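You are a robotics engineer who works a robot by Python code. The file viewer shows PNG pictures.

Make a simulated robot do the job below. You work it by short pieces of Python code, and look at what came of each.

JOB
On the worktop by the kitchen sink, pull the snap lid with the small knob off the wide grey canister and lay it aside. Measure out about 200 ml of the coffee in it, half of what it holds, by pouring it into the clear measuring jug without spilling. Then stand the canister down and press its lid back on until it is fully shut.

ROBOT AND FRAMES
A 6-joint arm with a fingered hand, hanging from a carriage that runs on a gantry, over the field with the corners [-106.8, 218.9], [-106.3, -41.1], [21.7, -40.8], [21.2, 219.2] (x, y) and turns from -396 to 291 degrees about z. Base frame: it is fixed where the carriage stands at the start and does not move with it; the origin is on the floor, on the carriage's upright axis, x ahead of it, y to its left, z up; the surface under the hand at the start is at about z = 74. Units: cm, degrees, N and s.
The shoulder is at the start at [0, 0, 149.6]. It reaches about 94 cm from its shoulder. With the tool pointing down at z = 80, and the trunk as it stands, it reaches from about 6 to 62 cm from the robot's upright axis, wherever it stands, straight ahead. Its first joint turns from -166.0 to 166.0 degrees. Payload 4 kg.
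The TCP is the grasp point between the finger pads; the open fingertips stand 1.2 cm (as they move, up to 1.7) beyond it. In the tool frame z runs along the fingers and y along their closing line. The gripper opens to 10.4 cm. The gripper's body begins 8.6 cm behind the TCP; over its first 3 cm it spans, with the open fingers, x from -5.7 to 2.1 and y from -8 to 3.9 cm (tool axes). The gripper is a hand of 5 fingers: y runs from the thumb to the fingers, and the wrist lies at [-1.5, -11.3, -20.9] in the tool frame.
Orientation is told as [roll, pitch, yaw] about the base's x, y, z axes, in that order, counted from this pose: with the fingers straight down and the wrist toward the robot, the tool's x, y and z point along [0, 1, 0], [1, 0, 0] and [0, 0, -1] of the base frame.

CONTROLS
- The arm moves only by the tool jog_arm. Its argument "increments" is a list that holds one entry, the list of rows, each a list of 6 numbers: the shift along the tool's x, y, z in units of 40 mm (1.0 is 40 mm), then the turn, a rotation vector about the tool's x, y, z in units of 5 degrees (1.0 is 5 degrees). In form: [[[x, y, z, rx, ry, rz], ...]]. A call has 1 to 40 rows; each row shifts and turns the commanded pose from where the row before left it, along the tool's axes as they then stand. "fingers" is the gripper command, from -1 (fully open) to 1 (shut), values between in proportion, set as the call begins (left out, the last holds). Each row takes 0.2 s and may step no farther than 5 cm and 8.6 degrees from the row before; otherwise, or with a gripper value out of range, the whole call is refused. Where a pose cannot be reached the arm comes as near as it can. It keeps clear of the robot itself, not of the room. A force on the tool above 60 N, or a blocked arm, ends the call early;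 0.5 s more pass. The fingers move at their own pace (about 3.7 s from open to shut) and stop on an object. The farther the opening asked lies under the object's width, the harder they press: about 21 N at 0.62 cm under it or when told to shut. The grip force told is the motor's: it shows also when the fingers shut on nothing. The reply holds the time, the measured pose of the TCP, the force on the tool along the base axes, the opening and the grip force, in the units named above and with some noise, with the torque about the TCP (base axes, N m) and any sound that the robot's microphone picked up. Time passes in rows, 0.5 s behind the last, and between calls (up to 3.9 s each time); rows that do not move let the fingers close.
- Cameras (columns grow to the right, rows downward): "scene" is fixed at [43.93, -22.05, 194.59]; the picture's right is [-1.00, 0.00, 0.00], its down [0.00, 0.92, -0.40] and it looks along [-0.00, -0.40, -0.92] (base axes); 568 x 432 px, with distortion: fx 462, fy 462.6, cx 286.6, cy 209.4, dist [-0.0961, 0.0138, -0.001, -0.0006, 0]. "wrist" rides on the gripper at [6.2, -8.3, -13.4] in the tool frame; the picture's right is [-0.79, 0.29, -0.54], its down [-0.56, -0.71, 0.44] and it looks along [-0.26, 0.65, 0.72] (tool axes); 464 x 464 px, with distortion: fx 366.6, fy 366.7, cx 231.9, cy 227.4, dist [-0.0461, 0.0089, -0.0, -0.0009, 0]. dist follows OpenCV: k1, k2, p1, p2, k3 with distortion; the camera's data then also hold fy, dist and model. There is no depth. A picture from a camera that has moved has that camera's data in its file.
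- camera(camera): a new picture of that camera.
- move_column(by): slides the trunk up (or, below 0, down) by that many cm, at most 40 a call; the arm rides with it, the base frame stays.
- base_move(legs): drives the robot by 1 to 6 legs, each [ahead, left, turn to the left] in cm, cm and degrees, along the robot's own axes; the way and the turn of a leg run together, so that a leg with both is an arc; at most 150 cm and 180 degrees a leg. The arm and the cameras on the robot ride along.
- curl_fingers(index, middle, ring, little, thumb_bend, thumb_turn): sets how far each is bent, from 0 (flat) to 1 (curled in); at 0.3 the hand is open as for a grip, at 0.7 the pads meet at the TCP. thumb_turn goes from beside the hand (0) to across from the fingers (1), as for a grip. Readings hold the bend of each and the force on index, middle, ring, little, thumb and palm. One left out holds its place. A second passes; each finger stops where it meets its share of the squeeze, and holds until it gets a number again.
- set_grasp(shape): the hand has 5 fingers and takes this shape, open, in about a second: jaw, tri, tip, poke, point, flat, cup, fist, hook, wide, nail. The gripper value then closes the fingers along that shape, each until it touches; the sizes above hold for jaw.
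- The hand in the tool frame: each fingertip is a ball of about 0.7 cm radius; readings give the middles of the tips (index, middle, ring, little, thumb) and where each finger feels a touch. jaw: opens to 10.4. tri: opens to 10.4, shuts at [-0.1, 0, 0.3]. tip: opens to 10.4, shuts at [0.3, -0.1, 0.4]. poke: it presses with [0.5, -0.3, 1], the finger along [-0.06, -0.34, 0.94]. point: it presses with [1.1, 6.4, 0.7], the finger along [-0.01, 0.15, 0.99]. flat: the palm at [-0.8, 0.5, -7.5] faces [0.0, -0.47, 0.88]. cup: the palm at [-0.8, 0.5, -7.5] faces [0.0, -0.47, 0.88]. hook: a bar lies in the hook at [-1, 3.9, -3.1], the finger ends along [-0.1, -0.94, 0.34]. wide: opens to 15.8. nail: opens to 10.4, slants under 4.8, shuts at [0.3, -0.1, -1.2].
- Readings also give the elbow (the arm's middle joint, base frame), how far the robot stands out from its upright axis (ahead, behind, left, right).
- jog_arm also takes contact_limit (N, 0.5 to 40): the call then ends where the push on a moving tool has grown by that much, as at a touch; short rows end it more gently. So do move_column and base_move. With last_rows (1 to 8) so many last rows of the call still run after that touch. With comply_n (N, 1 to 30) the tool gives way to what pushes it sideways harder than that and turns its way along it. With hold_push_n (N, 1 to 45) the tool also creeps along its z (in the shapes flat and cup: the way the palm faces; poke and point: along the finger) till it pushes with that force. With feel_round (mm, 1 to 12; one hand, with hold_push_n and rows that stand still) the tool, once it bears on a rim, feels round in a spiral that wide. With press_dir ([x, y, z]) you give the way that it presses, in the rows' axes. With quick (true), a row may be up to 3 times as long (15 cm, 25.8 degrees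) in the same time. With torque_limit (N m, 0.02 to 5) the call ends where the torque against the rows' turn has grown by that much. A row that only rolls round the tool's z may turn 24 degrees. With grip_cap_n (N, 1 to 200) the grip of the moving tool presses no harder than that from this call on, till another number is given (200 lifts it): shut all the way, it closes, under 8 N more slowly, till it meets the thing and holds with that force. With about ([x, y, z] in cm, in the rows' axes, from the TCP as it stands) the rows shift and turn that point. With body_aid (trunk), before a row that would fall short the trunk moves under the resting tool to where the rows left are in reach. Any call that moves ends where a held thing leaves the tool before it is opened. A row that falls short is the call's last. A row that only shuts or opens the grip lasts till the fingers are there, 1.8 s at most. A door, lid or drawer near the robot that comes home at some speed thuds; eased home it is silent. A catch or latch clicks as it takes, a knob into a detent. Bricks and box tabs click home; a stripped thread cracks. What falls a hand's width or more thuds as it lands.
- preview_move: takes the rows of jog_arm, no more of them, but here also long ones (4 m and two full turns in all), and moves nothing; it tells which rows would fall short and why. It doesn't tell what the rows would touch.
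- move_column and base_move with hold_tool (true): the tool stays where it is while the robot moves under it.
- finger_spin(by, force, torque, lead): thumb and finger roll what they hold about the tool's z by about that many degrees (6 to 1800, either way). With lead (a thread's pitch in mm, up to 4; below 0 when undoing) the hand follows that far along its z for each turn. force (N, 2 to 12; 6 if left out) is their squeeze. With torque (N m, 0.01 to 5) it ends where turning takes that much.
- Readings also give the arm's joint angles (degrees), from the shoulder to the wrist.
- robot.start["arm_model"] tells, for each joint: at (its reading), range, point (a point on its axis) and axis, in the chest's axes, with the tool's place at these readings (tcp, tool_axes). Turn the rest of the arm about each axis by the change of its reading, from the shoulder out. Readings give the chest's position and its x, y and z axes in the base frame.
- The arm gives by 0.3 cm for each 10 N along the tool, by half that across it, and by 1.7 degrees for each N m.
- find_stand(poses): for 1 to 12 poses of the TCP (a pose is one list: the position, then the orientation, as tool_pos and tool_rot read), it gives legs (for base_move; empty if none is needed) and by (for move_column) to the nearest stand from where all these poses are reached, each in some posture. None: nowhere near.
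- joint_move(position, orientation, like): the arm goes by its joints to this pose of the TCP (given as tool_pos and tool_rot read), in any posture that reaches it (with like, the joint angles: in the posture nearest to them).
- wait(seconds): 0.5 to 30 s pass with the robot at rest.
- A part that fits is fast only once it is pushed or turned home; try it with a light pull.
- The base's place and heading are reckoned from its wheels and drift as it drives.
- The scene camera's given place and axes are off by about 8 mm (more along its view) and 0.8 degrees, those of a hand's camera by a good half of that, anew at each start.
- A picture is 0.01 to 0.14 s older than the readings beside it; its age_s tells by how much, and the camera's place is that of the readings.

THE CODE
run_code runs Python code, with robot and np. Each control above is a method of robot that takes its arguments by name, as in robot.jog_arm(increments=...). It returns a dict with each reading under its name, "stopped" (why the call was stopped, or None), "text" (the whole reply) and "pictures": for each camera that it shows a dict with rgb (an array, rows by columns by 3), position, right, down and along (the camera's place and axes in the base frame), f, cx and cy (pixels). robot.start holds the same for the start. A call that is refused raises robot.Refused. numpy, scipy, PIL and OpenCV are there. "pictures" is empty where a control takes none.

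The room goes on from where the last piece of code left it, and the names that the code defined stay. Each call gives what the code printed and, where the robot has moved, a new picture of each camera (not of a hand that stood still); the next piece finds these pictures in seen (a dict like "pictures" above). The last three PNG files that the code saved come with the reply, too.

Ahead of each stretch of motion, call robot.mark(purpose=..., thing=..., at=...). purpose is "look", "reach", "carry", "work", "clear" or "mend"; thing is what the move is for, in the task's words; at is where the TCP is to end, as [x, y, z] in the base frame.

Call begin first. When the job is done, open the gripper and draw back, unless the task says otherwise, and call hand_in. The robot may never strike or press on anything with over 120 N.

Request:
begin()

```text
The code runs in /workdir/runs/start0.
time: 0.0
tool_pos: [9.56, -54.52, 98.2]
tool_rot: [0.0, 0.0, 0.0]
contact_force: [-0.6, 0.0, 0.4]
wrist_torque: [0.02, 0.05, 0.03]
width: 10.37
grip_force: 0.0
shape: jaw
bend: [0.3, 0.3, 0.3, 0.3, 0.3, 0.98]
finger forces: [0.1, 0.1, 0.0, 0.0, 0.1, 0.0]
fingertips: [[1.15, 5.8, 0.26], [-1.0, 5.93, 0.4], [-3.08, 5.92, 0.0], [-5.46, 5.56, -1.82], [0.0, -5.93, 0.26]]
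joint angles: [99.8, 50.5, 0.0, 26.1, -81.8, -53.2, -22.4]
elbow: [-5.19, -31.0, 128.76]
trunk travel left (down, up): [-52.7, 7.1]
robot x, y, heading: [-0.13, -0.14, -0.3]
stands out: [30.5, 14.1, 9.4, 61.1]
chest position: [0.05, -0.0, 149.72]
chest axes: [[1.0, 0.0, 0.0], [0.0, 1.0, 0.0], [0.0, 0.0, 1.0]]
at 0 s; pictures: scene, wrist
```

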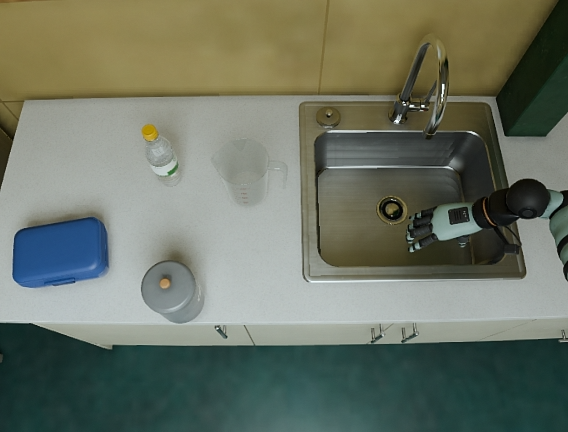

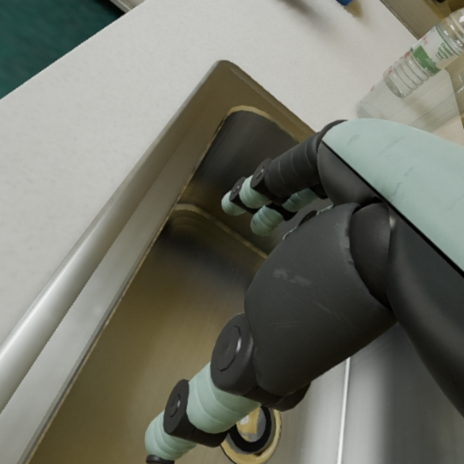

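```python
from PIL import Image
import cv2, json
s=robot.start
for k,v in s.items():
    if k!='pictures': print(k, v)
for c,p in s['pictures'].items():
    print(c,{k:v for k,v in p.items() if k!='rgb'})
im=s['pictures']['scene']['rgb']
Image.fromarray(im).resize((1704,1296),Image.LANCZOS).save('a.png')
Image.fromarray(im[110:340,110:320]).resize((1260,1380),Image.BICUBIC).save('b.png')
```

```text
stopped None
text time: 0.0
tool_pos: [9.56, -54.52, 98.2]
tool_rot: [0.0, 0.0, 0.0]
contact_force: [-0.6, 0.0, 0.4]
wrist_torque: [0.02, 0.05, 0.03]
width: 10.37
grip_force: 0.0
shape: jaw
bend: [0.3, 0.3, 0.3, 0.3, 0.3, 0.98]
finger forces: [0.1, 0.1, 0.0, 0.0, 0.1, 0.0]
fingertips: [[1.15, 5.8, 0.26], [-1.0, 5.93, 0.4], [-3.08, 5.92, 0.0], [-5.46, 5.56, -1.82], [0.0, -5.93, 0.26]]
joint angles: [99.8, 50.5, 0.0, 26.1, -81.8, -53.2, -22.4]
elbow: [-5.19, -31.0, 128.76]
trunk travel left (down, up): [-52.7, 7.1]
robot x, y, heading: [-0.13, -0.14, -0.3]
stands out: [30.5, 14.1, 9.4, 61.1]
chest position: [0.05, -0.0, 149.72]
chest axes: [[1.0, 0.0, 0.0], [0.0, 1.0, 0.0], [0.0, 0.0, 1.0]]
time 0.0
tool_pos [9.56, -54.52, 98.2]
tool_rot [0.0, 0.0, 0.0]
contact_force [-0.6, 0.0, 0.4]
wrist_torque [0.02, 0.05, 0.03]
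width 10.37
grip_force 0.0
shape jaw
bend [0.3, 0.3, 0.3, 0.3, 0.3, 0.98]
finger forces [0.1, 0.1, 0.0, 0.0, 0.1, 0.0]
fingertips [[1.15, 5.8, 0.26], [-1.0, 5.93, 0.4], [-3.08, 5.92, 0.0], [-5.46, 5.56, -1.82], [0.0, -5.93, 0.26]]
joint angles [99.8, 50.5, 0.0, 26.1, -81.8, -53.2, -22.4]
elbow [-5.19, -31.0, 128.76]
trunk travel left (down, up) [-52.7, 7.1]
robot x, y, heading [-0.13, -0.14, -0.3]
stands out [30.5, 14.1, 9.4, 61.1]
chest position [0.05, -0.0, 149.72]
chest axes [[1.0, 0.0, 0.0], [0.0, 1.0, 0.0], [0.0, 0.0, 1.0]]
arm_model {'at': [99.78, 50.5, 0.0, 26.09, -81.76, -53.21, -22.43], 'range': [[-164.0, 164.0], [-66.0, 124.0], [0.0, 0.0], [2.0, 147.0], [-84.0, 84.0], [-115.0, 115.0], [-172.0, 172.0]], 'point': [[0.0, 0.0, 10.28], [0.0, 0.0, 0.0], [-1.48, -8.58, -7.17], [-5.33, -30.94, -21.01], [-9.25, -53.66, -30.36], [-1.81, -56.04, -30.62], [2.4, -56.04, -36.22]], 'axis': [[0.0, 0.0, -1.0], [-0.9855, 0.1698, 0.0], [0.0, 0.0, 0.0], [-0.9855, 0.1698, 0.0], [0.0394, 0.2284, -0.9728], [-0.3048, -0.9244, -0.2294], [0.6015, 0.0, -0.7989]], 'slides': [False, False, False, False, False, False, False], 'tcp': [9.53, -54.54, -51.55], 'tool_axes': [[0.0, 1.0, -0.0001], [1.0, 0.0, -0.0004], [-0.0004, -0.0001, -1.0]]}
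scene {'position': array([ 43.93, -22.05, 194.59]), 'right': array([-1.    ,  0.0023,  0.    ]), 'down': array([ 0.0022,  0.9185, -0.3953]), 'along': array([-9.000e-04, -3.953e-01, -9.185e-01]), 'f': 462.0, 'cx': 286.6, 'cy': 209.4, 'fy': 462.6, 'dist': array([-0.0961,  0.0138, -0.001 , -0.0006,  0.    ]), 'model': 'radial', 'age_s': 0.038}
wrist {'position': array([  1.29, -48.49, 111.55]), 'right': array([ 0.2903, -0.7884,  0.5424]), 'down': array([-0.7052, -0.5594, -0.4357]), 'along': array([ 0.6468, -0.2561, -0.7184]), 'f': 366.6, 'cx': 231.9, 'cy': 227.4, 'fy': 366.7, 'dist': array([-0.0461,  0.0089, -0.    , -0.0009,  0.    ]), 'model': 'radial', 'age_s': 0.042}
at 0 s; pictures: a.png, b.png
```

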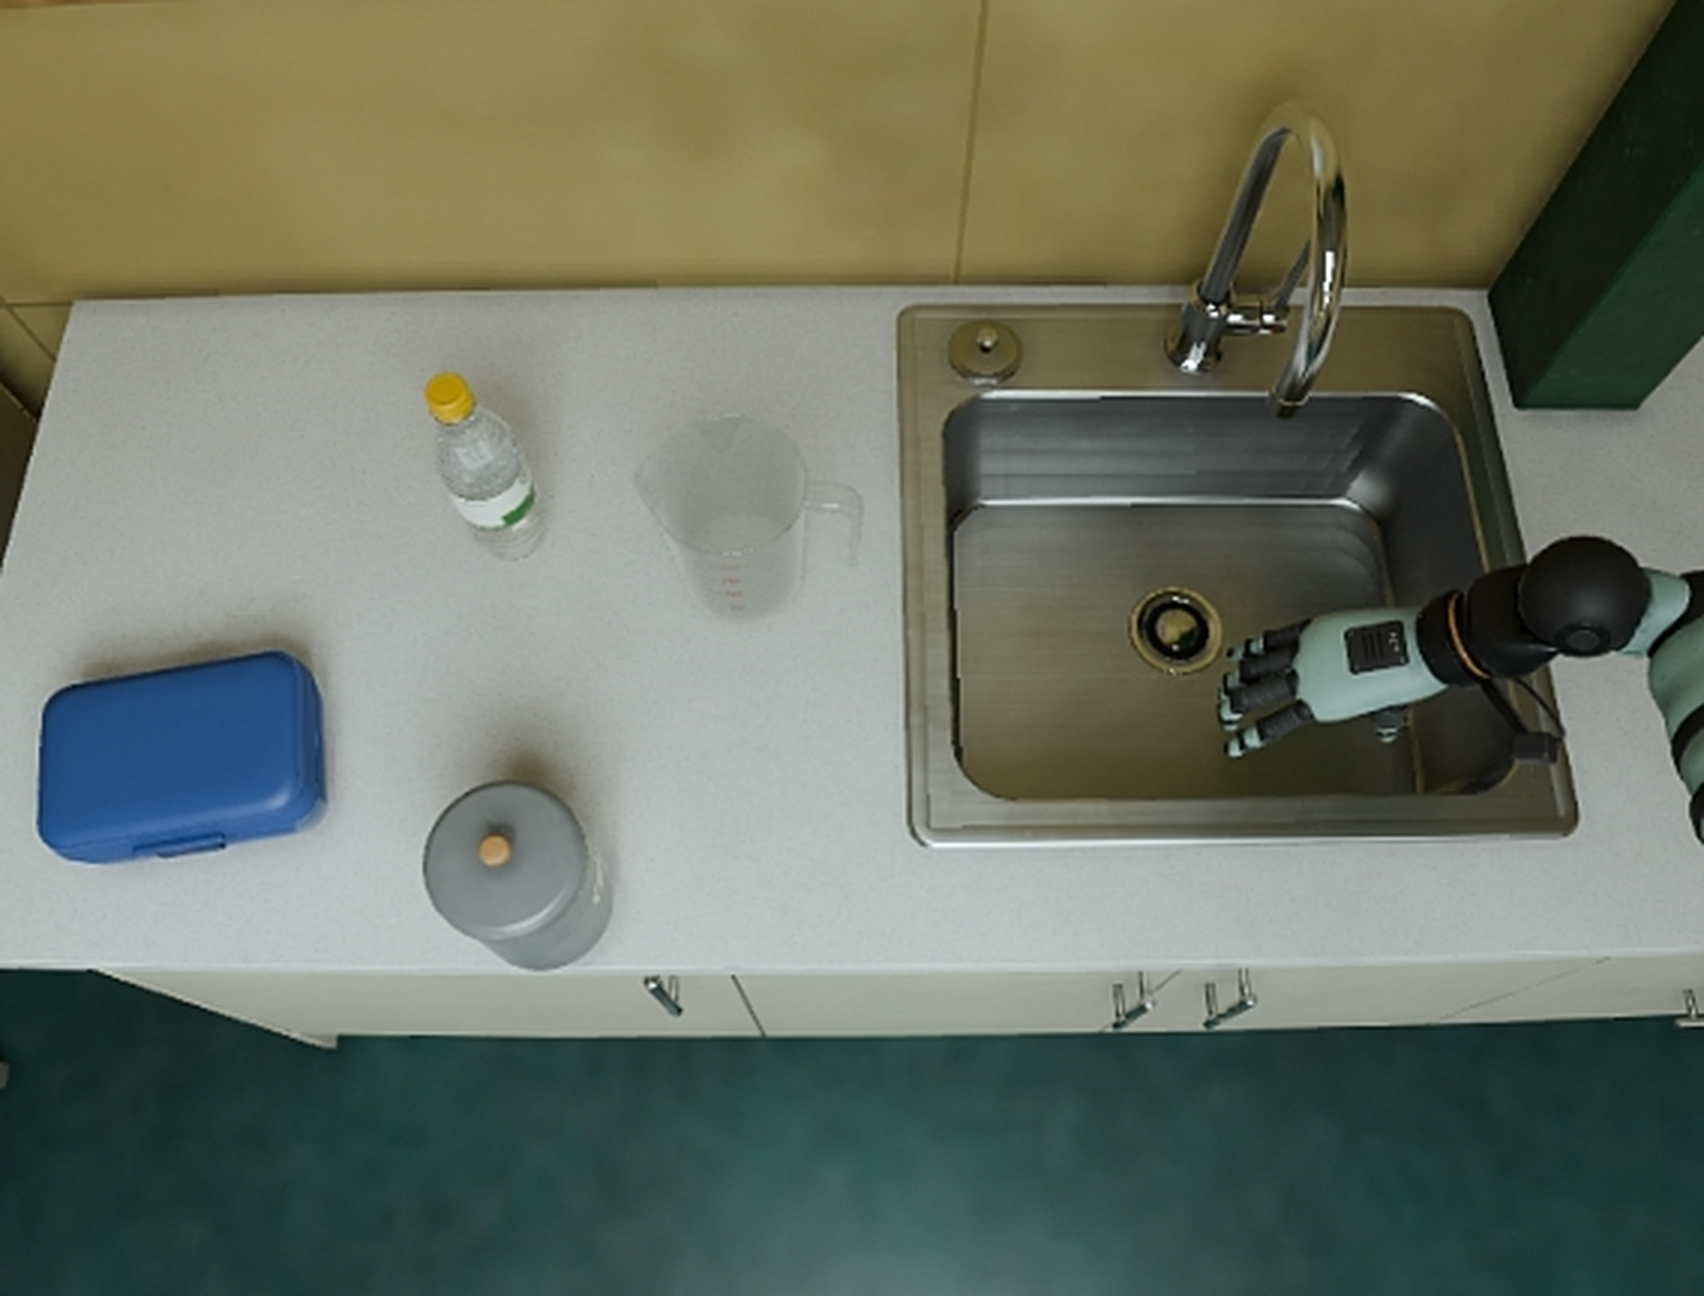

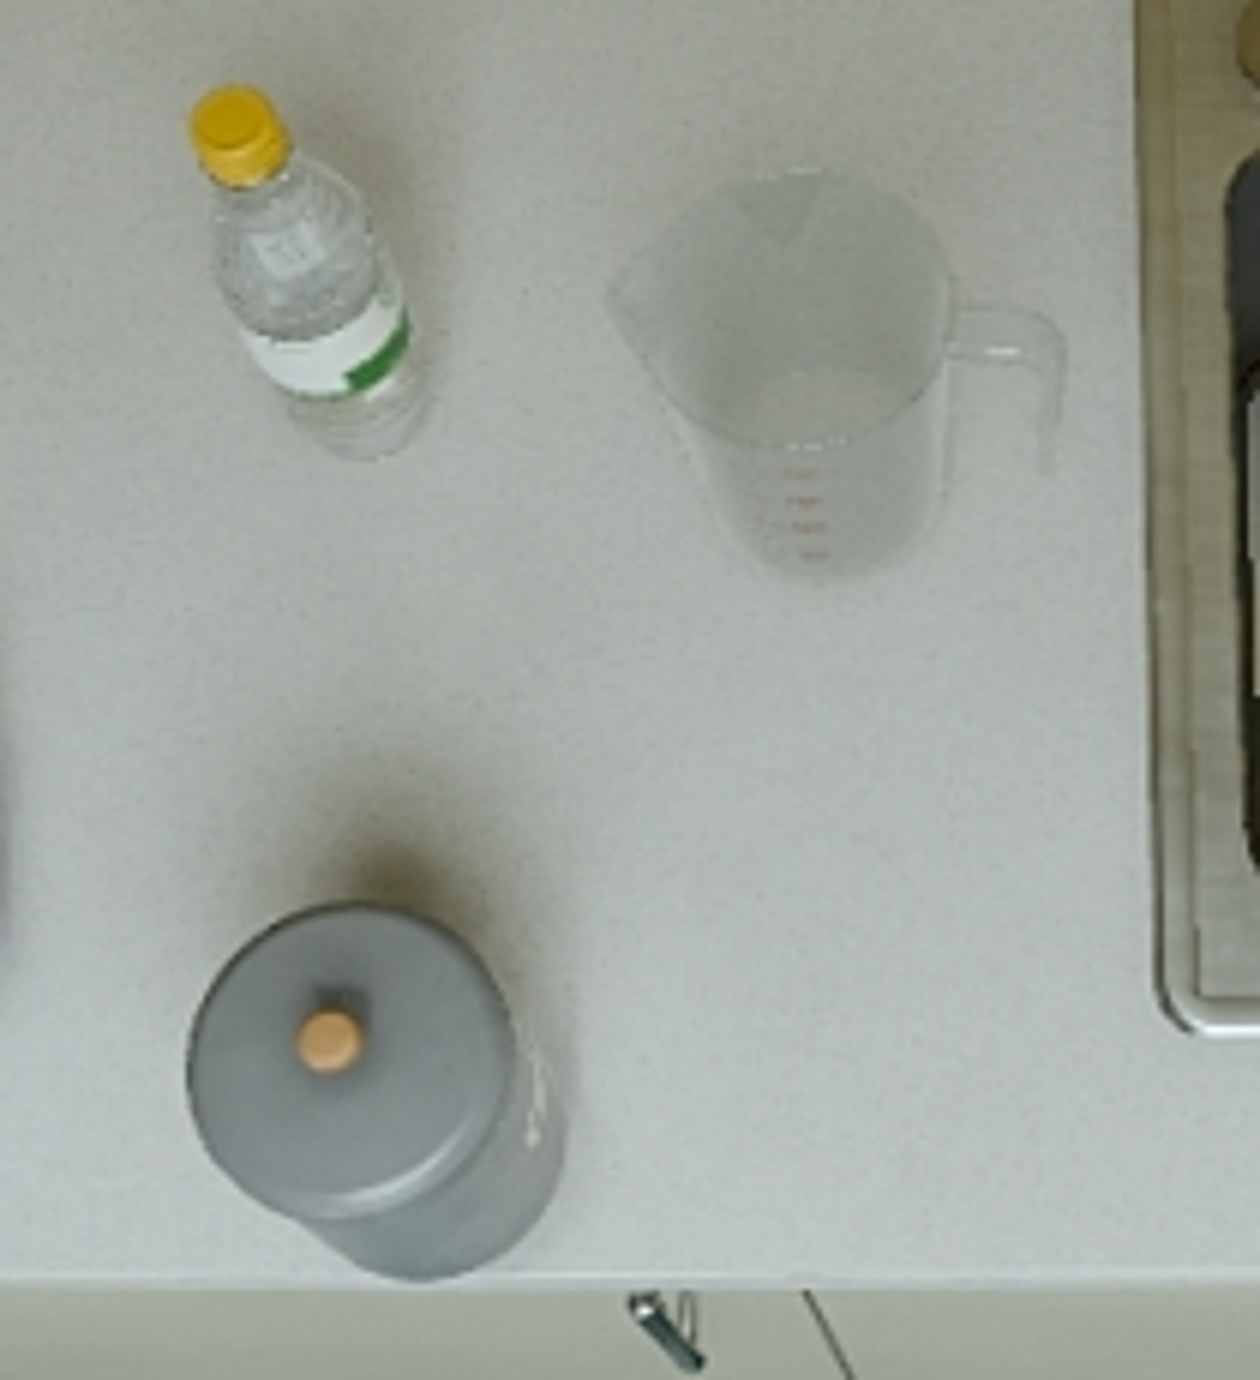

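```python
from scipy.spatial.transform import Rotation as Rot
from scipy.optimize import least_squares
np.set_printoptions(precision=2,suppress=True,linewidth=160)
def Kof(p): return np.array([[p['f'],0,p['cx']],[0,p['fy'],p['cy']],[0,0,1.]])
def Rof(p): return np.array([p['right'],p['down'],p['along']],float)
def ray(p,uv):
    n=cv2.undistortPoints(np.array([[uv]],float),Kof(p),np.array(p['dist'],float))[0,0]
    d=Rof(p).T@np.array([n[0],n[1],1]); return d/np.linalg.norm(d)
def onz(p,uv,z):
    d=ray(p,uv); o=np.array(p['position']); return o+d*(z-o[2])/d[2]
def proj(p,X):
    X=np.atleast_2d(np.array(X,float)); c=(X-np.array(p['position']))@Rof(p).T
    return cv2.projectPoints(c,np.zeros(3),np.zeros(3),Kof(p),np.array(p['dist'],float))[0][:,0]
def tri(obs):
    A=np.zeros((3,3));b=np.zeros(3)
    for p,uv in obs:
        d=ray(p,uv);M=np.eye(3)-np.outer(d,d);A+=M;b+=M@np.array(p['position'])
    X=np.linalg.solve(A,b); return X,[proj(p,X)[0]-uv for p,uv in obs]
def avg(cam,n=8):
    ps=[robot.camera(camera=cam)['pictures'][cam] for i in range(n)]
    p=dict(ps[-1]); p['rgb']=np.mean([q['rgb'].astype(float) for q in ps],0)
    for k in('position','right','down','along'): p[k]=np.mean([q[k] for q in ps],0)
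    return p
def crop(p,box,sc,name,pts=None,gain=None):
    x0,y0,x1,y1=box
    a=np.array(p['rgb'],float)[y0:y1,x0:x1]
    if gain: 
        lo,hi=gain; a=(a-lo)/(hi-lo)*255
    a=cv2.resize(a,None,fx=sc,fy=sc,interpolation=cv2.INTER_CUBIC)
    a=np.ascontiguousarray(np.clip(a,0,255).astype(np.uint8))
    if pts is not None:
        for u,v in pts: cv2.circle(a,(int(round((u-x0+.5)*sc-.5)),int(round((v-y0+.5)*sc-.5))),1,(255,0,0),-1)
    Image.fromarray(a).save(name)
r=robot.camera(camera='scene'); print(r['text'])
S0=avg('scene');W0=avg('wrist')
r=robot.camera(camera='scene'); print(r['text'])
crop(W0,(0,0,464,464),3,'a.png')
crop(S0,(125,245,225,335),12,'b.png')
crop(S0,(200,125,300,215),12,'c.png',gain=(120,200))
```

```text
taken
taken
at 0 s; pictures: a.png, b.png, c.png
```

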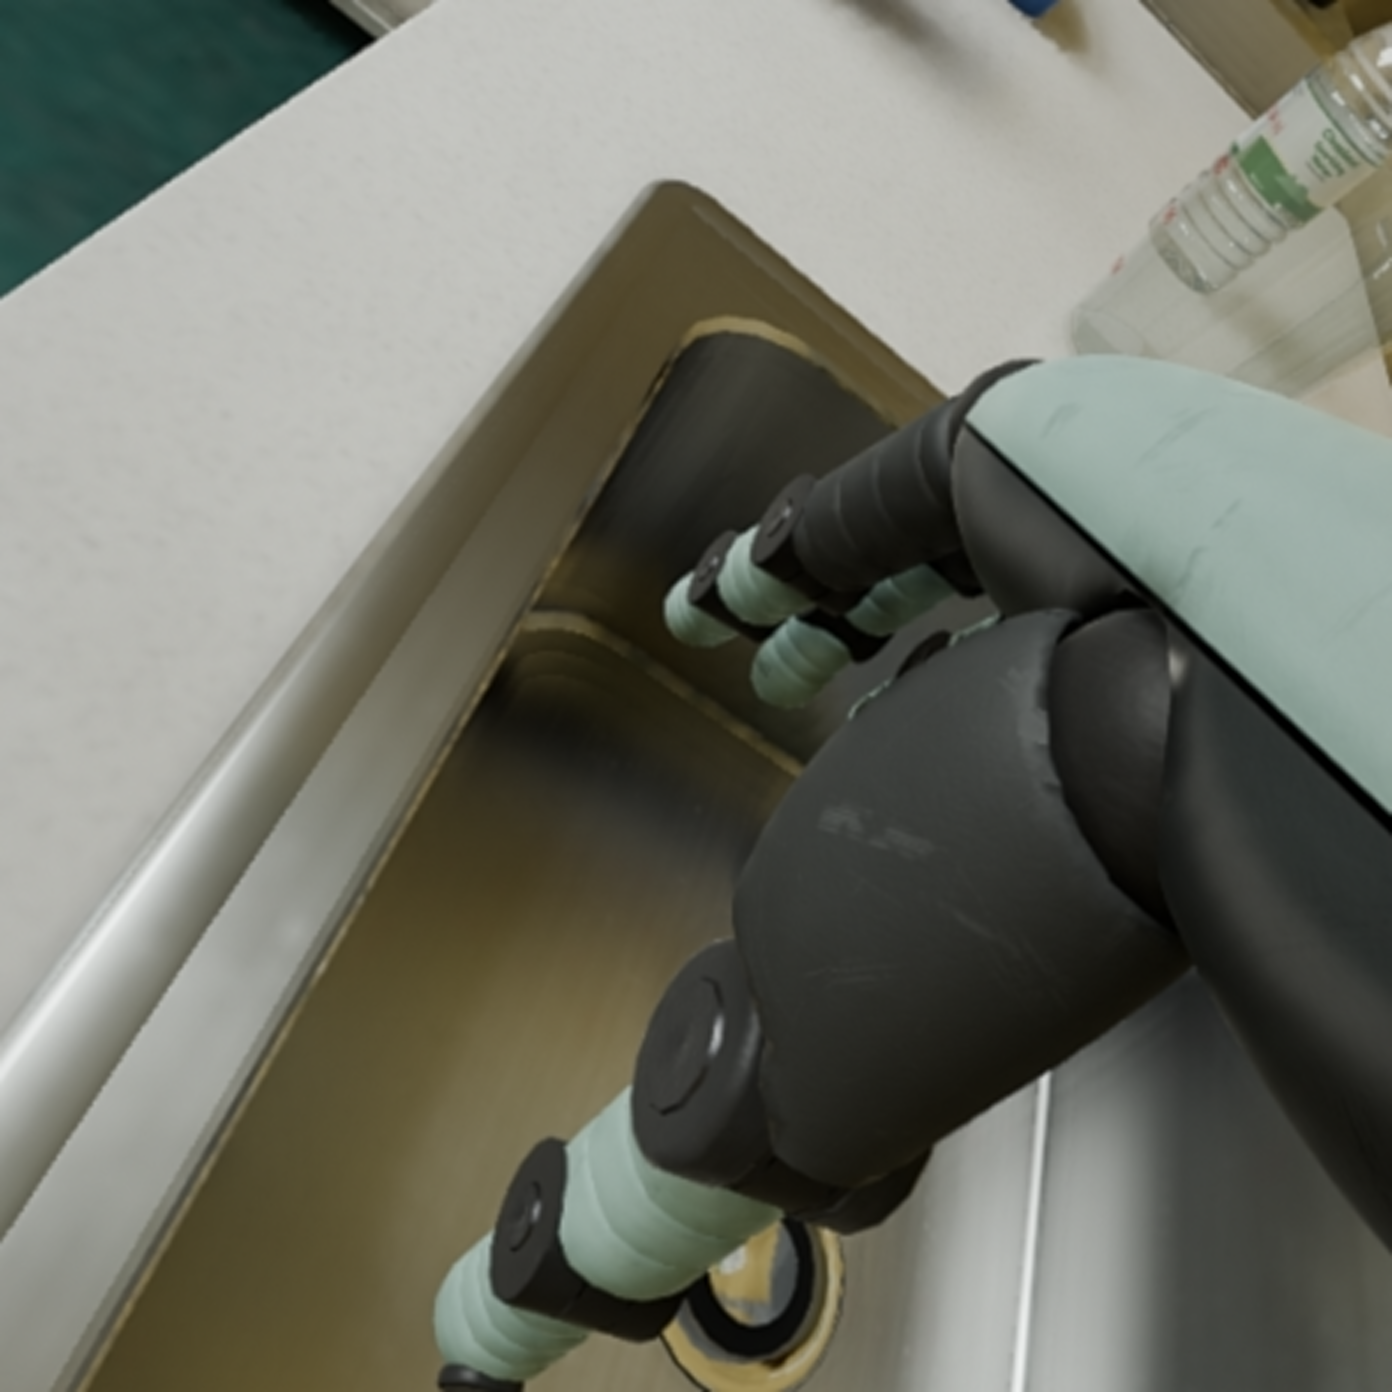

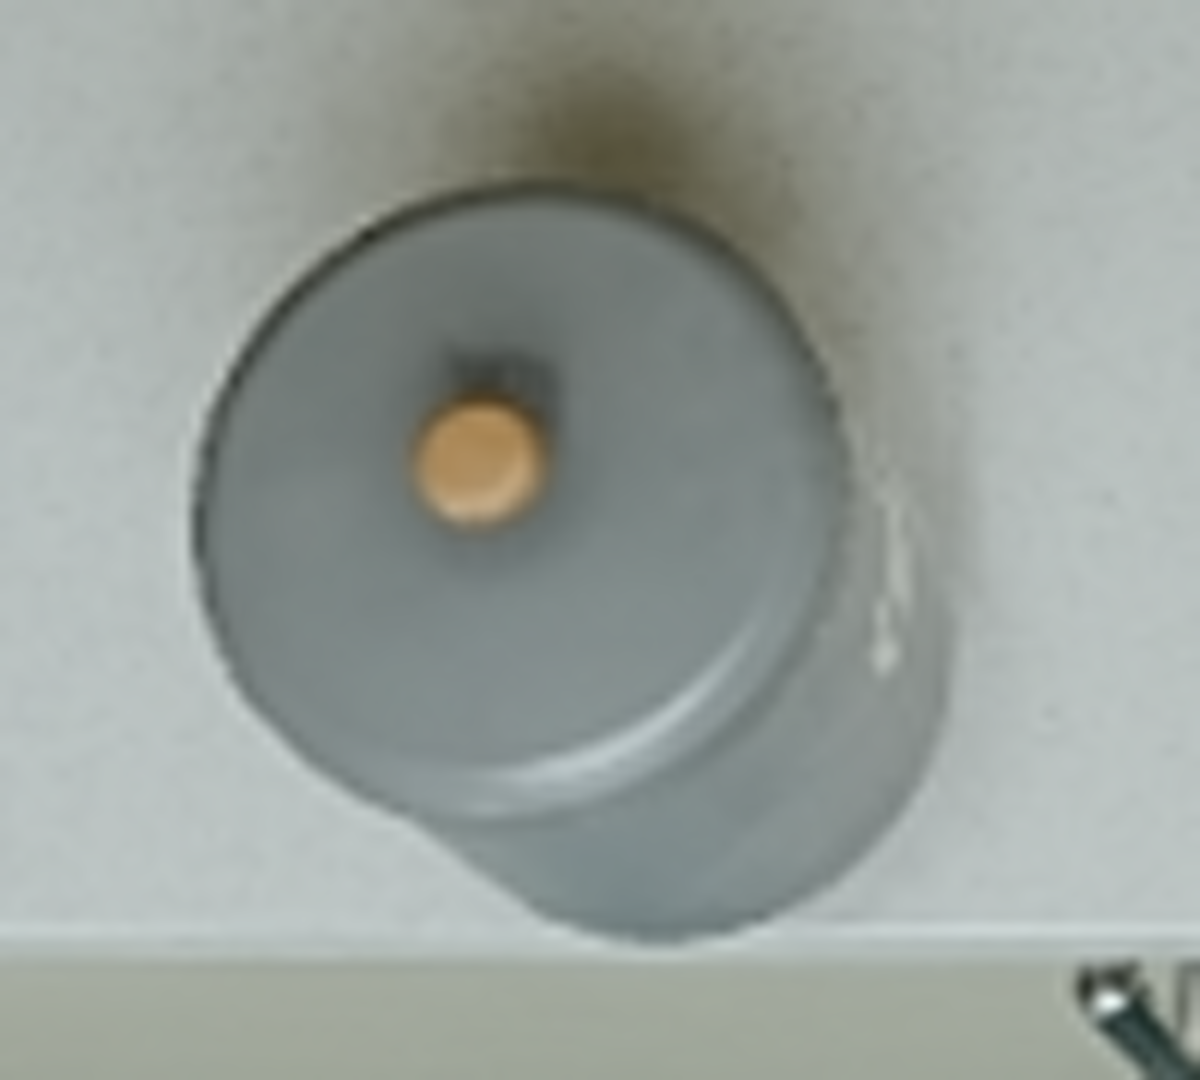

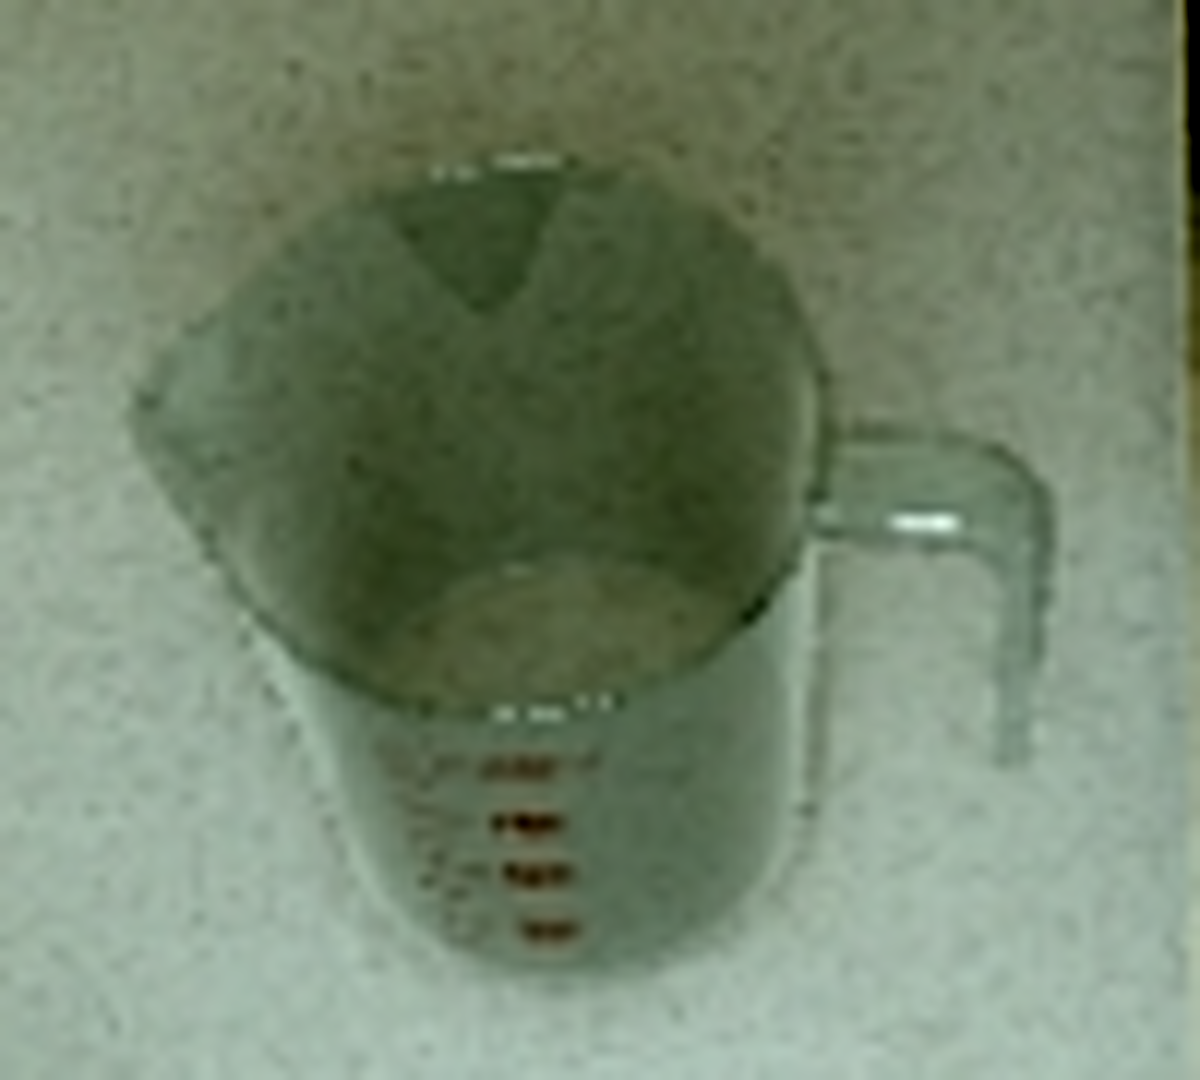

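```python
print(tri([(S0,(304.8,280.2)),(W0,(222.3,60))]))
print(tri([(S0,(391.7,209.7)),(W0,(250,426))]))
print(tri([(S0,(322,262)),(W0,(241,106))]))
def cp(box,sc,pts): return [((u+.5)/sc-.5+box[0],(v+.5)/sc-.5+box[1]) for u,v in pts]
def circ(P):
    P=np.array(P)[:,:2];A=np.c_[2*P,np.ones(len(P))];s=np.linalg.lstsq(A,(P**2).sum(1),rcond=None)[0]
    r=np.sqrt(s[2]+s[0]**2+s[1]**2);return s[:2],r,np.std(np.linalg.norm(P-s[:2],axis=1)-r)
bot=cp((125,245),12,[(540,912),(600,936),(665,944),(740,932),(820,892),(890,825),(935,740),(955,650)])
top=cp((125,245),12,[(240,700),(200,590),(192,510),(215,395),(280,290),(370,222),(460,188),(540,180),(640,196),(740,250),(810,340),(845,430)])
for z in(88,90,92): print('bot',z,circ([onz(S0,u,z) for u in bot]))
for z in(100,102,104,106,108): print('top',z,circ([onz(S0,u,z) for u in top]))
kn=cp((125,245),12,[(480,460),(415,460),(547,460)])
for z in(104,106,108,110): print('knob',z,[onz(S0,u,z) for u in kn])
jb=cp((200,125),12,[(380,890),(450,955),(570,990),(680,965),(770,900),(815,820)])
jt=cp((200,125),12,[(260,620),(340,685),(430,712),(540,713),(650,690),(750,620),(810,530),(828,420),(800,300),(730,215),(620,165),(530,160),(440,172),(330,220)])
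for z in(88,90,92): print('jbot',z,circ([onz(S0,u,z) for u in jb]))
for z in(100,102,104,106,108): print('jtop',z,circ([onz(S0,u,z) for u in jt]))
for uv in [(10,322),(180,323),(300,322),(560,316),(25,100),(300,96),(500,96),(505,135),(545,135),(108,270),(100,225),(170,178)]: print(uv,onz(S0,uv,90))
```

```text
(array([ 39.57, -48.29,  90.67]), [array([0.5 , 3.12]), array([6.18, 2.62])])
(array([ 13.16, -74.82,  71.19]), [array([-0.18,  0.5 ]), array([1.08, 0.93])])
(array([ 35.5 , -52.68,  90.26]), [array([0.3 , 3.34]), array([6.88, 2.89])])
bot 88 (array([ 68.52, -44.97]), np.float64(5.361760431067743), np.float64(0.03298451640833013))
bot 90 (array([ 68.06, -44.54]), np.float64(5.2611551129122756), np.float64(0.0323656118880494))
bot 92 (array([ 67.6 , -44.11]), np.float64(5.160549794758728), np.float64(0.03174670736776447))
top 100 (array([ 68.88, -45.4 ]), np.float64(5.764686272235055), np.float64(0.056933954746029095))
top 102 (array([ 68.36, -44.9 ]), np.float64(5.642798413640964), np.float64(0.05573014980372705))
top 104 (array([ 67.83, -44.41]), np.float64(5.5209105550469255), np.float64(0.05452634486142837))
top 106 (array([ 67.3 , -43.92]), np.float64(5.399022696451763), np.float64(0.053322539919130926))
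top 108 (array([ 66.77, -43.42]), np.float64(5.277134837857468), np.float64(0.05211873497682793))
knob 104 [array([ 68.47, -44.98, 104.  ]), array([ 69.58, -44.98, 104.  ]), array([ 67.34, -44.99, 104.  ])]
knob 106 [array([ 67.93, -44.48, 106.  ]), array([ 69.01, -44.47, 106.  ]), array([ 66.82, -44.48, 106.  ])]
knob 108 [array([ 67.39, -43.97, 108.  ]), array([ 68.45, -43.96, 108.  ]), array([ 66.3 , -43.98, 108.  ])]
knob 110 [array([ 66.85, -43.47, 110.  ]), array([ 67.88, -43.46, 110.  ]), array([ 65.79, -43.47, 110.  ])]
jbot 88 (array([ 53.66, -73.72]), np.float64(5.087222715017171), np.float64(0.025464606435777325))
jbot 90 (array([ 53.48, -72.75]), np.float64(4.991768681523829), np.float64(0.024986801642916834))
jbot 92 (array([ 53.3 , -71.78]), np.float64(4.896314648029266), np.float64(0.024508996850058667))
jtop 100 (array([ 54.15, -75.21]), np.float64(6.240294369061463), np.float64(0.07778161872928746))
jtop 102 (array([ 53.93, -74.09]), np.float64(6.10835030797622), np.float64(0.07613701319531307))
jtop 104 (array([ 53.71, -72.96]), np.float64(5.9764062468897166), np.float64(0.07449240766134334))
jtop 106 (array([ 53.5 , -71.84]), np.float64(5.844462185804199), np.float64(0.07284780212736654))
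jtop 108 (array([ 53.28, -70.72]), np.float64(5.712518124717985), np.float64(0.07120319659339211))
(10, 322) [107.91 -38.81  90.  ]
(180, 323) [ 67.89 -39.29  90.  ]
(300, 322) [ 40.88 -39.58  90.  ]
(560, 316) [-19.79 -39.88  90.  ]
(25, 100) [ 118.43 -101.15   90.  ]
(300, 96) [  40.03 -101.22   90.  ]
(500, 96) [ -16.88 -101.89   90.  ]
(505, 135) [-15.63 -88.89  90.  ]
(545, 135) [-27.21 -89.06  90.  ]
(108, 270) [ 86.16 -51.53  90.  ]
(100, 225) [ 89.86 -62.96  90.  ]
(170, 178) [ 73.59 -75.84  90.  ]
at 0 s; pictures: none, as the robot has not moved
```

```python
am=s['arm_model']; AT=np.array(am['at']); RG=np.array(am['range']); PT=np.array(am['point']); AX=np.array(am['axis'])
R0=np.array([[0,1,0],[1,0,0],[0,0,-1.]]).T
TA=np.array(am['tool_axes']).T; TA=Rot.from_matrix(TA).as_matrix()
def rpy2R(r): return Rot.from_euler('xyz',r,degrees=True).as_matrix()@R0
def R2rpy(R): return Rot.from_matrix(R@R0.T).as_euler('xyz',degrees=True)
def rv(a,deg): a=np.array(a,float); return Rot.from_rotvec(a/np.linalg.norm(a)*np.radians(deg)).as_matrix()
def fk(q,pts=False):
    R=np.eye(3);t=np.zeros(3);P=[]
    for i in range(7):
        P.append(R@PT[i]+t)
        if i==2: continue
        Ri=rv(AX[i],q[i]-AT[i]); t=t+R@(PT[i]-Ri@PT[i]); R=R@Ri
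    p=R@np.array(am['tcp'])+t
    return (p,R@TA,np.array(P)) if pts else (p,R@TA)
IDX=[0,1,3,4,5,6]
def ik(p,R,chest,q0):
    def f(x):
        q=np.zeros(7);q[IDX]=x;a,B=fk(q)
        return np.r_[a+chest-p,Rot.from_matrix(B@R.T).as_rotvec()*30]
    x0=np.clip(np.array(q0)[IDX],RG[IDX,0]+.01,RG[IDX,1]-.01)
    r=least_squares(f,x0,bounds=(RG[IDX,0],RG[IDX,1]),xtol=1e-5,ftol=1e-6,max_nfev=40);q=np.zeros(7);q[IDX]=r.x
    return q,np.linalg.norm(r.fun)
def Rside(zdir):
    z=np.array([np.cos(np.radians(zdir)),np.sin(np.radians(zdir)),0]);x=np.array([0,0,1.]);return np.c_[x,np.cross(z,x),z]
def Rdown(yaw): return rpy2R([0,0,yaw])
def tilt(phi,th): return rv([-np.sin(np.radians(phi)),np.cos(np.radians(phi)),0],th)
def lerp(A,B,n):
    w=Rot.from_matrix(B[1]@A[1].T).as_rotvec()
    return [(np.array(A[0])+(np.array(B[0])-A[0])*k/n,Rot.from_rotvec(w*k/n).as_matrix()@A[1]) for k in range(1,n+1)]
def chain(keys,chest,q,n=4,show=True):
    worst=0;marg=999
    for i,K in enumerate(keys):
        for p,R in (lerp(keys[i-1],K,n) if i else [K]):
            q,e=ik(np.array(p),R,chest,q);worst=max(worst,e);marg=min(marg,np.min(np.minimum(q-RG[:,0],RG[:,1]-q)[IDX]))
        if show: P=fk(q,True)[2]+chest; print(np.array(K[0]),q,round(e,2),'elb',P[3],'wr',P[5])
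    return worst,marg
def keys(yaw,zd,phi,off):
    Rp=Rside(phi-off)
    return [([68,-44.5,105],Rdown(yaw)),([50,-56,93],Rdown(yaw)),([52,-50,104],Rdown(yaw)),([59,-38,99],Rside(zd)),([69,-45,98],Rside(zd)),([66,-48,113],Rside(zd)),([44,-78,115],Rp),([46,-77,111],tilt(phi,70)@Rp),([46,-77,111],tilt(phi,100)@Rp)]
for chest in ([20,0,149.7],[20,-15,149.7],[20,-10,135]):
    print(chest); print(chain(keys(0,-23,30,53),np.array(chest),AT))
```

```text
[20, 0, 149.7]
[ 68.  -44.5 105. ] [ 58.37  47.5    0.    47.81 -64.88 -55.54   8.01] 0.0 elb [ 35.87 -25.76 127.08] wr [ 56.65 -46.   125.92]
[ 50 -56  93] [ 77.2   56.08   0.     6.4  -47.52 -39.25 -38.26] 1.89 elb [ 27.38 -32.46 131.84] wr [ 38.49 -55.32 114.72]
[ 52 -50 104] [ 76.16  45.37   0.    50.52 -84.   -54.02   9.77] 0.14 elb [ 27.03 -28.54 125.97] wr [ 40.72 -51.59 124.84]
[ 59 -38  99] [ 31.42  -1.63   0.    71.08  30.19  17.95 100.16] 0.0 elb [ 22.3   -1.4  112.02] wr [ 44.18 -19.37  97.5 ]
[ 69 -45  98] [ 32.02  25.35   0.    29.93  32.88  30.2  108.01] 0.0 elb [ 36.52 -10.33 117.34] wr [ 54.18 -26.37  96.5 ]
[ 66 -48 113] [39.66 10.69  0.   82.52 20.37 -3.01 88.88] 0.0 elb [ 28.21  -6.81 113.46] wr [ 51.18 -29.37 111.5 ]
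[ 44 -78 115] [ 84.38  52.75   0.    13.54 -25.96  21.25  79.84] 0.39 elb [ 23.16 -32.04 129.94] wr [ 29.25 -59.02 113.79]
[ 46 -77 111] [ 81.16  45.43   0.    28.93 -21.9   14.55  14.23] 0.0 elb [ 24.52 -29.07 126.  ] wr [ 31.96 -57.92 113.8 ]
[ 46 -77 111] [ 79.27  41.61   0.    38.19 -19.56   9.62 -13.4 ] 0.0 elb [ 25.17 -27.28 124.09] wr [ 33.48 -57.05 114.74]
(np.float64(3.19260079607637), np.float64(7.105427357601002e-14))
[20, -15, 149.7]
[ 68.  -44.5 105. ] [ 49.52  30.9    0.    82.13 -84.   -62.6   40.19] 0.07 elb [ 34.63 -32.14 119.38] wr [ 56.67 -45.99 125.87]
[ 50 -56  93] [ 75.75  25.14   0.    65.75 -76.9  -53.22   1.44] 0.0 elb [ 24.77 -33.77 117.27] wr [ 38.65 -57.5  113.93]
[ 52 -50 104] [ 68.35  17.95   0.    92.37 -84.   -56.26  24.23] 6.08 elb [ 25.6  -29.09 115.1 ] wr [ 42.09 -49.58 120.41]
[ 59 -38  99] [ -6.99  -5.97   0.    72.37  68.74   9.01 111.9 ] 0.0 elb [ 19.83 -15.02 111.92] wr [ 44.18 -19.37  97.5 ]
[ 69 -45  98] [  8.1   12.59   0.    48.46  55.54  17.38 113.52] 0.0 elb [ 31.74 -16.67 113.83] wr [ 54.18 -26.37  96.5 ]
[ 66 -48 113] [15.56 -0.4   0.   96.38 44.6  -4.27 85.79] 0.0 elb [ 23.37 -15.94 112.09] wr [ 51.18 -29.37 111.5 ]
[ 44 -78 115] [ 82.05  14.7    0.    80.6  -22.13  -4.92  91.99] 0.0 elb [ 21.82 -28.05 114.29] wr [ 29.18 -59.37 113.5 ]
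[ 46 -77 111] [ 77.47  13.18   0.    83.22 -17.57  -6.11  21.92] 0.0 elb [ 22.66 -26.94 113.96] wr [ 31.96 -57.92 113.8 ]
[ 46 -77 111] [ 74.86  12.43   0.    85.88 -15.01  -8.04  -7.86] 0.0 elb [ 23.07 -26.35 113.8 ] wr [ 33.48 -57.05 114.74]
(np.float64(6.083774914078633), np.float64(1.4210854715202004e-14))
[20, -10, 135]
[ 68.  -44.5 105. ] [ 50.91  47.89   0.    69.99 -84.   -62.08  41.78] 7.63 elb [ 39.18 -33.6  112.58] wr [ 60.47 -47.49 121.15]
[ 50 -56  93] [ 75.26  43.27   0.    55.28 -84.   -54.33  12.76] 5.85 elb [ 27.25 -37.56 110.2 ] wr [ 41.3  -60.42 110.27]
[ 52 -50 104] [ 68.65  29.35   0.    92.66 -84.   -54.69  31.08] 14.07 elb [ 27.9  -30.21 104.08] wr [ 43.7  -49.3  114.36]
[ 59 -38  99] [  7.28 -12.37   0.   109.71  52.95  -4.44  84.14] 0.0 elb [15.66 -9.44 97.48] wr [ 44.18 -19.37  97.5 ]
[ 69 -45  98] [17.6   4.92  0.   89.56 42.49 -3.31 86.97] 0.0 elb [ 26.64 -12.1   97.87] wr [ 54.18 -26.37  96.5 ]
[ 66 -48 113] [ 23.84   7.5    0.   115.11  40.95 -25.79  69.31] 0.0 elb [ 27.9  -13.49  98.22] wr [ 51.18 -29.38 111.5 ]
[ 44 -78 115] [ 83.34  26.32   0.    89.73 -25.65 -23.79 100.96] 0.0 elb [ 22.33 -29.9  102.97] wr [ 29.18 -59.37 113.5 ]
[ 46 -77 111] [ 79.32  24.97   0.    92.34 -21.53 -25.67  29.69] 0.0 elb [ 23.58 -28.94 102.51] wr [ 31.97 -57.92 113.8 ]
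[ 46 -77 111] [ 77.05  24.72   0.    94.46 -19.36 -27.79  -0.71] 0.0 elb [ 24.29 -28.64 102.43] wr [ 33.48 -57.04 114.74]
(np.float64(14.067666786941203), np.float64(1.4210854715202004e-14))
at 0 s; pictures: none, as the robot has not moved
```

```python
import time,itertools
t0=time.time();res=[]
for yaw,cy,cz in itertools.product([-10,-25,-45],[-5,-12,-20,-28],[149.7,155.5]):
    w,m=chain(keys(yaw,-23,30,53),np.array([20,cy,cz]),AT,n=3,show=False);res.append((yaw,cy,cz,round(w,2),round(m,1)))
for r_ in res: print(r_)
print(time.time()-t0)
```

```text
(-10, -5, 149.7, np.float64(1.8), np.float64(0.0))
(-10, -5, 155.5, np.float64(2.42), np.float64(8.2))
(-10, -12, 149.7, np.float64(3.84), np.float64(0.0))
(-10, -12, 155.5, np.float64(1.93), np.float64(0.0))
(-10, -20, 149.7, np.float64(4.63), np.float64(0.0))
(-10, -20, 155.5, np.float64(2.03), np.float64(0.0))
(-10, -28, 149.7, np.float64(4.24), np.float64(0.0))
(-10, -28, 155.5, np.float64(4.23), np.float64(0.0))
(-25, -5, 149.7, np.float64(0.0), np.float64(1.3))
(-25, -5, 155.5, np.float64(2.42), np.float64(15.5))
(-25, -12, 149.7, np.float64(1.54), np.float64(0.0))
(-25, -12, 155.5, np.float64(1.93), np.float64(15.0))
(-25, -20, 149.7, np.float64(2.31), np.float64(0.0))
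(-25, -20, 155.5, np.float64(2.03), np.float64(0.8))
(-25, -28, 149.7, np.float64(4.16), np.float64(0.0))
(-25, -28, 155.5, np.float64(4.23), np.float64(0.0))
(-45, -5, 149.7, np.float64(0.0), np.float64(27.1))
(-45, -5, 155.5, np.float64(2.42), np.float64(15.5))
(-45, -12, 149.7, np.float64(0.0), np.float64(14.3))
(-45, -12, 155.5, np.float64(1.93), np.float64(16.9))
(-45, -20, 149.7, np.float64(3.95), np.float64(0.0))
(-45, -20, 155.5, np.float64(2.03), np.float64(0.8))
(-45, -28, 149.7, np.float64(4.92), np.float64(0.0))
(-45, -28, 155.5, np.float64(4.23), np.float64(0.0))
4.119954586029053
at 0 s; pictures: none, as the robot has not moved
```

```python
from scipy.interpolate import PchipInterpolator, CubicSpline
last=dict(s)
def pose(r=None):
    r=r or last; return np.array(r['tool_pos'],float),rpy2R(r['tool_rot'])
def rows_from(poses,start=None):
    p,R=start or pose();rows=[]
    for q,Q in poses:
        rows.append(list(map(float,np.r_[R.T@(q-p)/4,np.degrees(Rot.from_matrix(R.T@Q).as_rotvec())/5])));p,R=q,Q
    return rows
def path(keys_,v=3.0,w=7.0,start=None,ramp=2.0):
    K=[start or pose()]+[(np.array(a,float),b) for a,b in keys_]
    d=[max(np.linalg.norm(K[i+1][0]-K[i][0])/v,np.degrees(Rot.from_matrix(K[i+1][1]@K[i][1].T).magnitude())/w,1e-3) for i in range(len(K)-1)]
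    T=np.r_[0,np.cumsum(d)]
    Rm=K[len(K)//2][1]
    Y=np.array([np.r_[a,Rot.from_matrix(b@Rm.T).as_rotvec()] for a,b in K]);f=PchipInterpolator(T,Y)
    tt=np.linspace(0,T[-1],400);Z=f(tt);RR=Rot.from_rotvec(Z[:,3:])
    ds=np.maximum(np.linalg.norm(np.diff(Z[:,:3],axis=0),axis=1)/v,np.degrees((RR[1:]*RR[:-1].inv()).magnitude())/w)
    S=np.r_[0,np.cumsum(ds)];n=int(np.ceil(S[-1]+ramp))
    k=np.arange(n)+.5;vel=np.minimum(1,np.minimum(k,n-k)/ramp);u=np.cumsum(vel)/vel.sum()*S[-1]
    Z=f(np.interp(u,S,tt));return [(z[:3],Rot.from_rotvec(z[3:]).as_matrix()@Rm) for z in Z]
def show(r,ks=('stopped','time','tool_pos','tool_rot','contact_force','wrist_torque','width','grip_force','finger forces','joint angles')):
    print({k:r.get(k) for k in ks})
def jog(rows,full=False,**kw):
    global last
    r=robot.jog_arm(increments=[rows],**kw);last=r
    print(r['text']) if full else show(r)
    return r
def go(keys_,v=3.0,w=7.0,ramp=2.0,full=False,**kw):
    return jog(rows_from(path(keys_,v,w,ramp=ramp)),full=full,**kw)
robot.mark(purpose='reach',thing='knob of the snap lid',at=[68,-44.5,105])
last=robot.base_move(legs=[[20.3,-7.5,0]]);print(last['text'])
```

```text
time: 1.8
tool_pos: [29.84, -62.02, 98.09]
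tool_rot: [0.0, 0.0, 0.0]
contact_force: [0.8, 0.8, -0.1]
wrist_torque: [-0.02, 0.01, 0.0]
width: 10.37
grip_force: 0.0
shape: jaw
bend: [0.3, 0.3, 0.3, 0.3, 0.3, 0.98]
finger forces: [0.1, 0.1, 0.0, 0.0, 0.0, 0.1]
fingertips: [[1.15, 5.8, 0.26], [-1.0, 5.93, 0.4], [-3.08, 5.92, 0.0], [-5.46, 5.56, -1.82], [0.0, -5.93, 0.26]]
joint angles: [99.8, 50.5, 0.0, 26.1, -81.8, -53.2, -22.4]
elbow: [15.29, -38.46, 128.65]
trunk travel left (down, up): [-52.7, 7.1]
robot x, y, heading: [20.34, -7.38, -0.2]
stands out: [30.5, 14.1, 9.4, 61.1]
chest position: [20.49, -7.35, 149.74]
chest axes: [[1.0, 0.0, 0.0], [0.0, 1.0, 0.0], [0.0, 0.0, 1.0]]
at 2 s; pictures: scene, wrist
```

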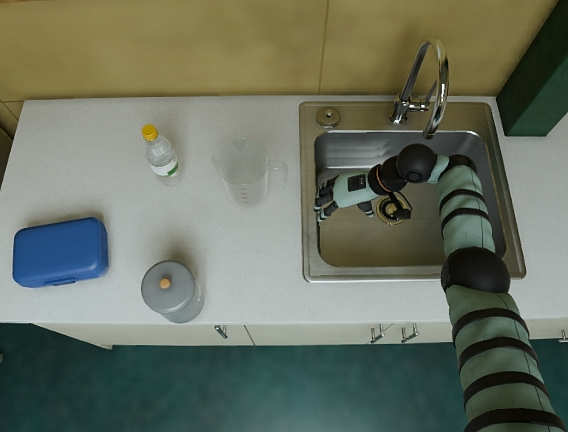

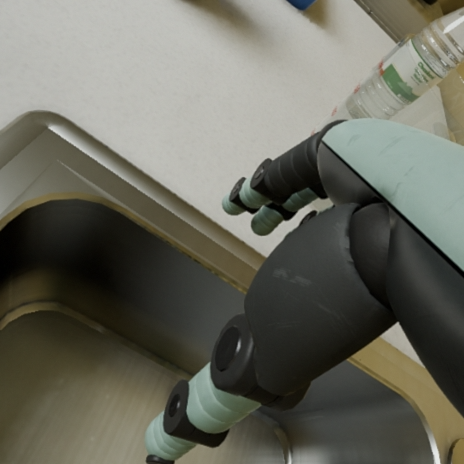

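```python
S1=avg('scene');W1=avg('wrist');P1=pose()
p0,Rr=pose(s)
CP=Rr.T@(W0['position']-p0);CR=Rof(W0)@Rr
def wcam(p,R):
    c=dict(W0);c['position']=np.array(p)+R@CP;M=CR@R.T;c['right'],c['down'],c['along']=M;return c
def ring(c,r,z,n=60):
    a=np.linspace(0,2*np.pi,n,endpoint=False);return np.c_[c[0]+r*np.cos(a),c[1]+r*np.sin(a),np.full(n,z)]
chest=np.array(last['chest position'])
for p,R in [([52,-48,107],rpy2R([0,-10,-12])),([54,-48,108],rpy2R([0,-8,-15])),([56,-47,109],rpy2R([0,-6,-18])),([62,-46,110],rpy2R([0,0,-25])),([68,-44.5,109],rpy2R([0,0,-30]))]:
    c=wcam(p,R);u=proj(c,ring((68,-44.5),5.5,103.5));b=proj(c,ring((68,-44.5),5.3,90))
    print(p,'lid',u.min(0),u.max(0),'bot',b.min(0),b.max(0),'knob',proj(c,[68,-44.5,105]),ik(np.array(p),R,chest,AT))
rows=rows_from(path([([54,-48,108],rpy2R([0,-8,-15]))],v=3.5))
print(robot.preview_move(increments=[rows])['text'])
```

```text
[52, -48, 107] lid [102.44  76.34] [230.3  183.64] bot [ 49.42 182.52] [154.67 271.92] knob [[182.23 113.19]] (array([ 75.9 ,  20.52,   0.  ,  94.71, -84.  , -48.81,  31.22]), np.float64(3.08715459203861))
[54, -48, 108] lid [80.05 87.72] [218.84 204.38] bot [ 33.98 192.41] [144.81 287.35] knob [[166.1  128.48]] (array([ 72.43,  22.55,   0.  ,  95.39, -84.  , -53.3 ,  37.13]), np.float64(2.638251045164606))
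[56, -47, 109] lid [ 74.4  109.61] [218.72 235.04] bot [ 32.58 208.02] [145.21 307.54] knob [[163.67 154.79]] (array([ 68.35,  23.48,   0.  ,  97.3 , -84.  , -58.25,  43.52]), np.float64(2.5569559904811934))
[62, -46, 110] lid [ 55.37 164.2 ] [222.39 323.82] bot [ 27.34 245.53] [148.14 360.09] knob [[158.06 226.9 ]] (array([ 58.15,  31.01,   0.  ,  90.88, -84.  , -70.83,  56.68]), np.float64(1.5164669519389304))
[68, -44.5, 109] lid [ 73.33 240.56] [256.54 441.82] bot [ 36.38 305.1 ] [165.81 439.53] knob [[189.3  323.68]] (array([ 49.71,  30.91,   0.  ,  88.43, -63.19, -76.86,  46.6 ]), np.float64(2.9511024946705626e-11))
would fall short: row 2, 3, 4, 5, 6, 7, 8, 9, 10, 11 (row 2: joint 4 at its end (1 is at the shoulder); short by 2.5 cm and 1.0 degrees; the last pose is in reach with the trunk moved by 5.0 cm; with body_aid the robot looks for a place from which the rows are in reach)
fingertips at the last pose, as now bent (base frame): [[60.0, -48.4, 108.5], [59.6, -50.5, 108.4], [59.0, -52.5, 108.8], [57.7, -54.6, 110.5], [48.5, -46.5, 107.0]]
at 2 s; pictures: scene, wrist
```

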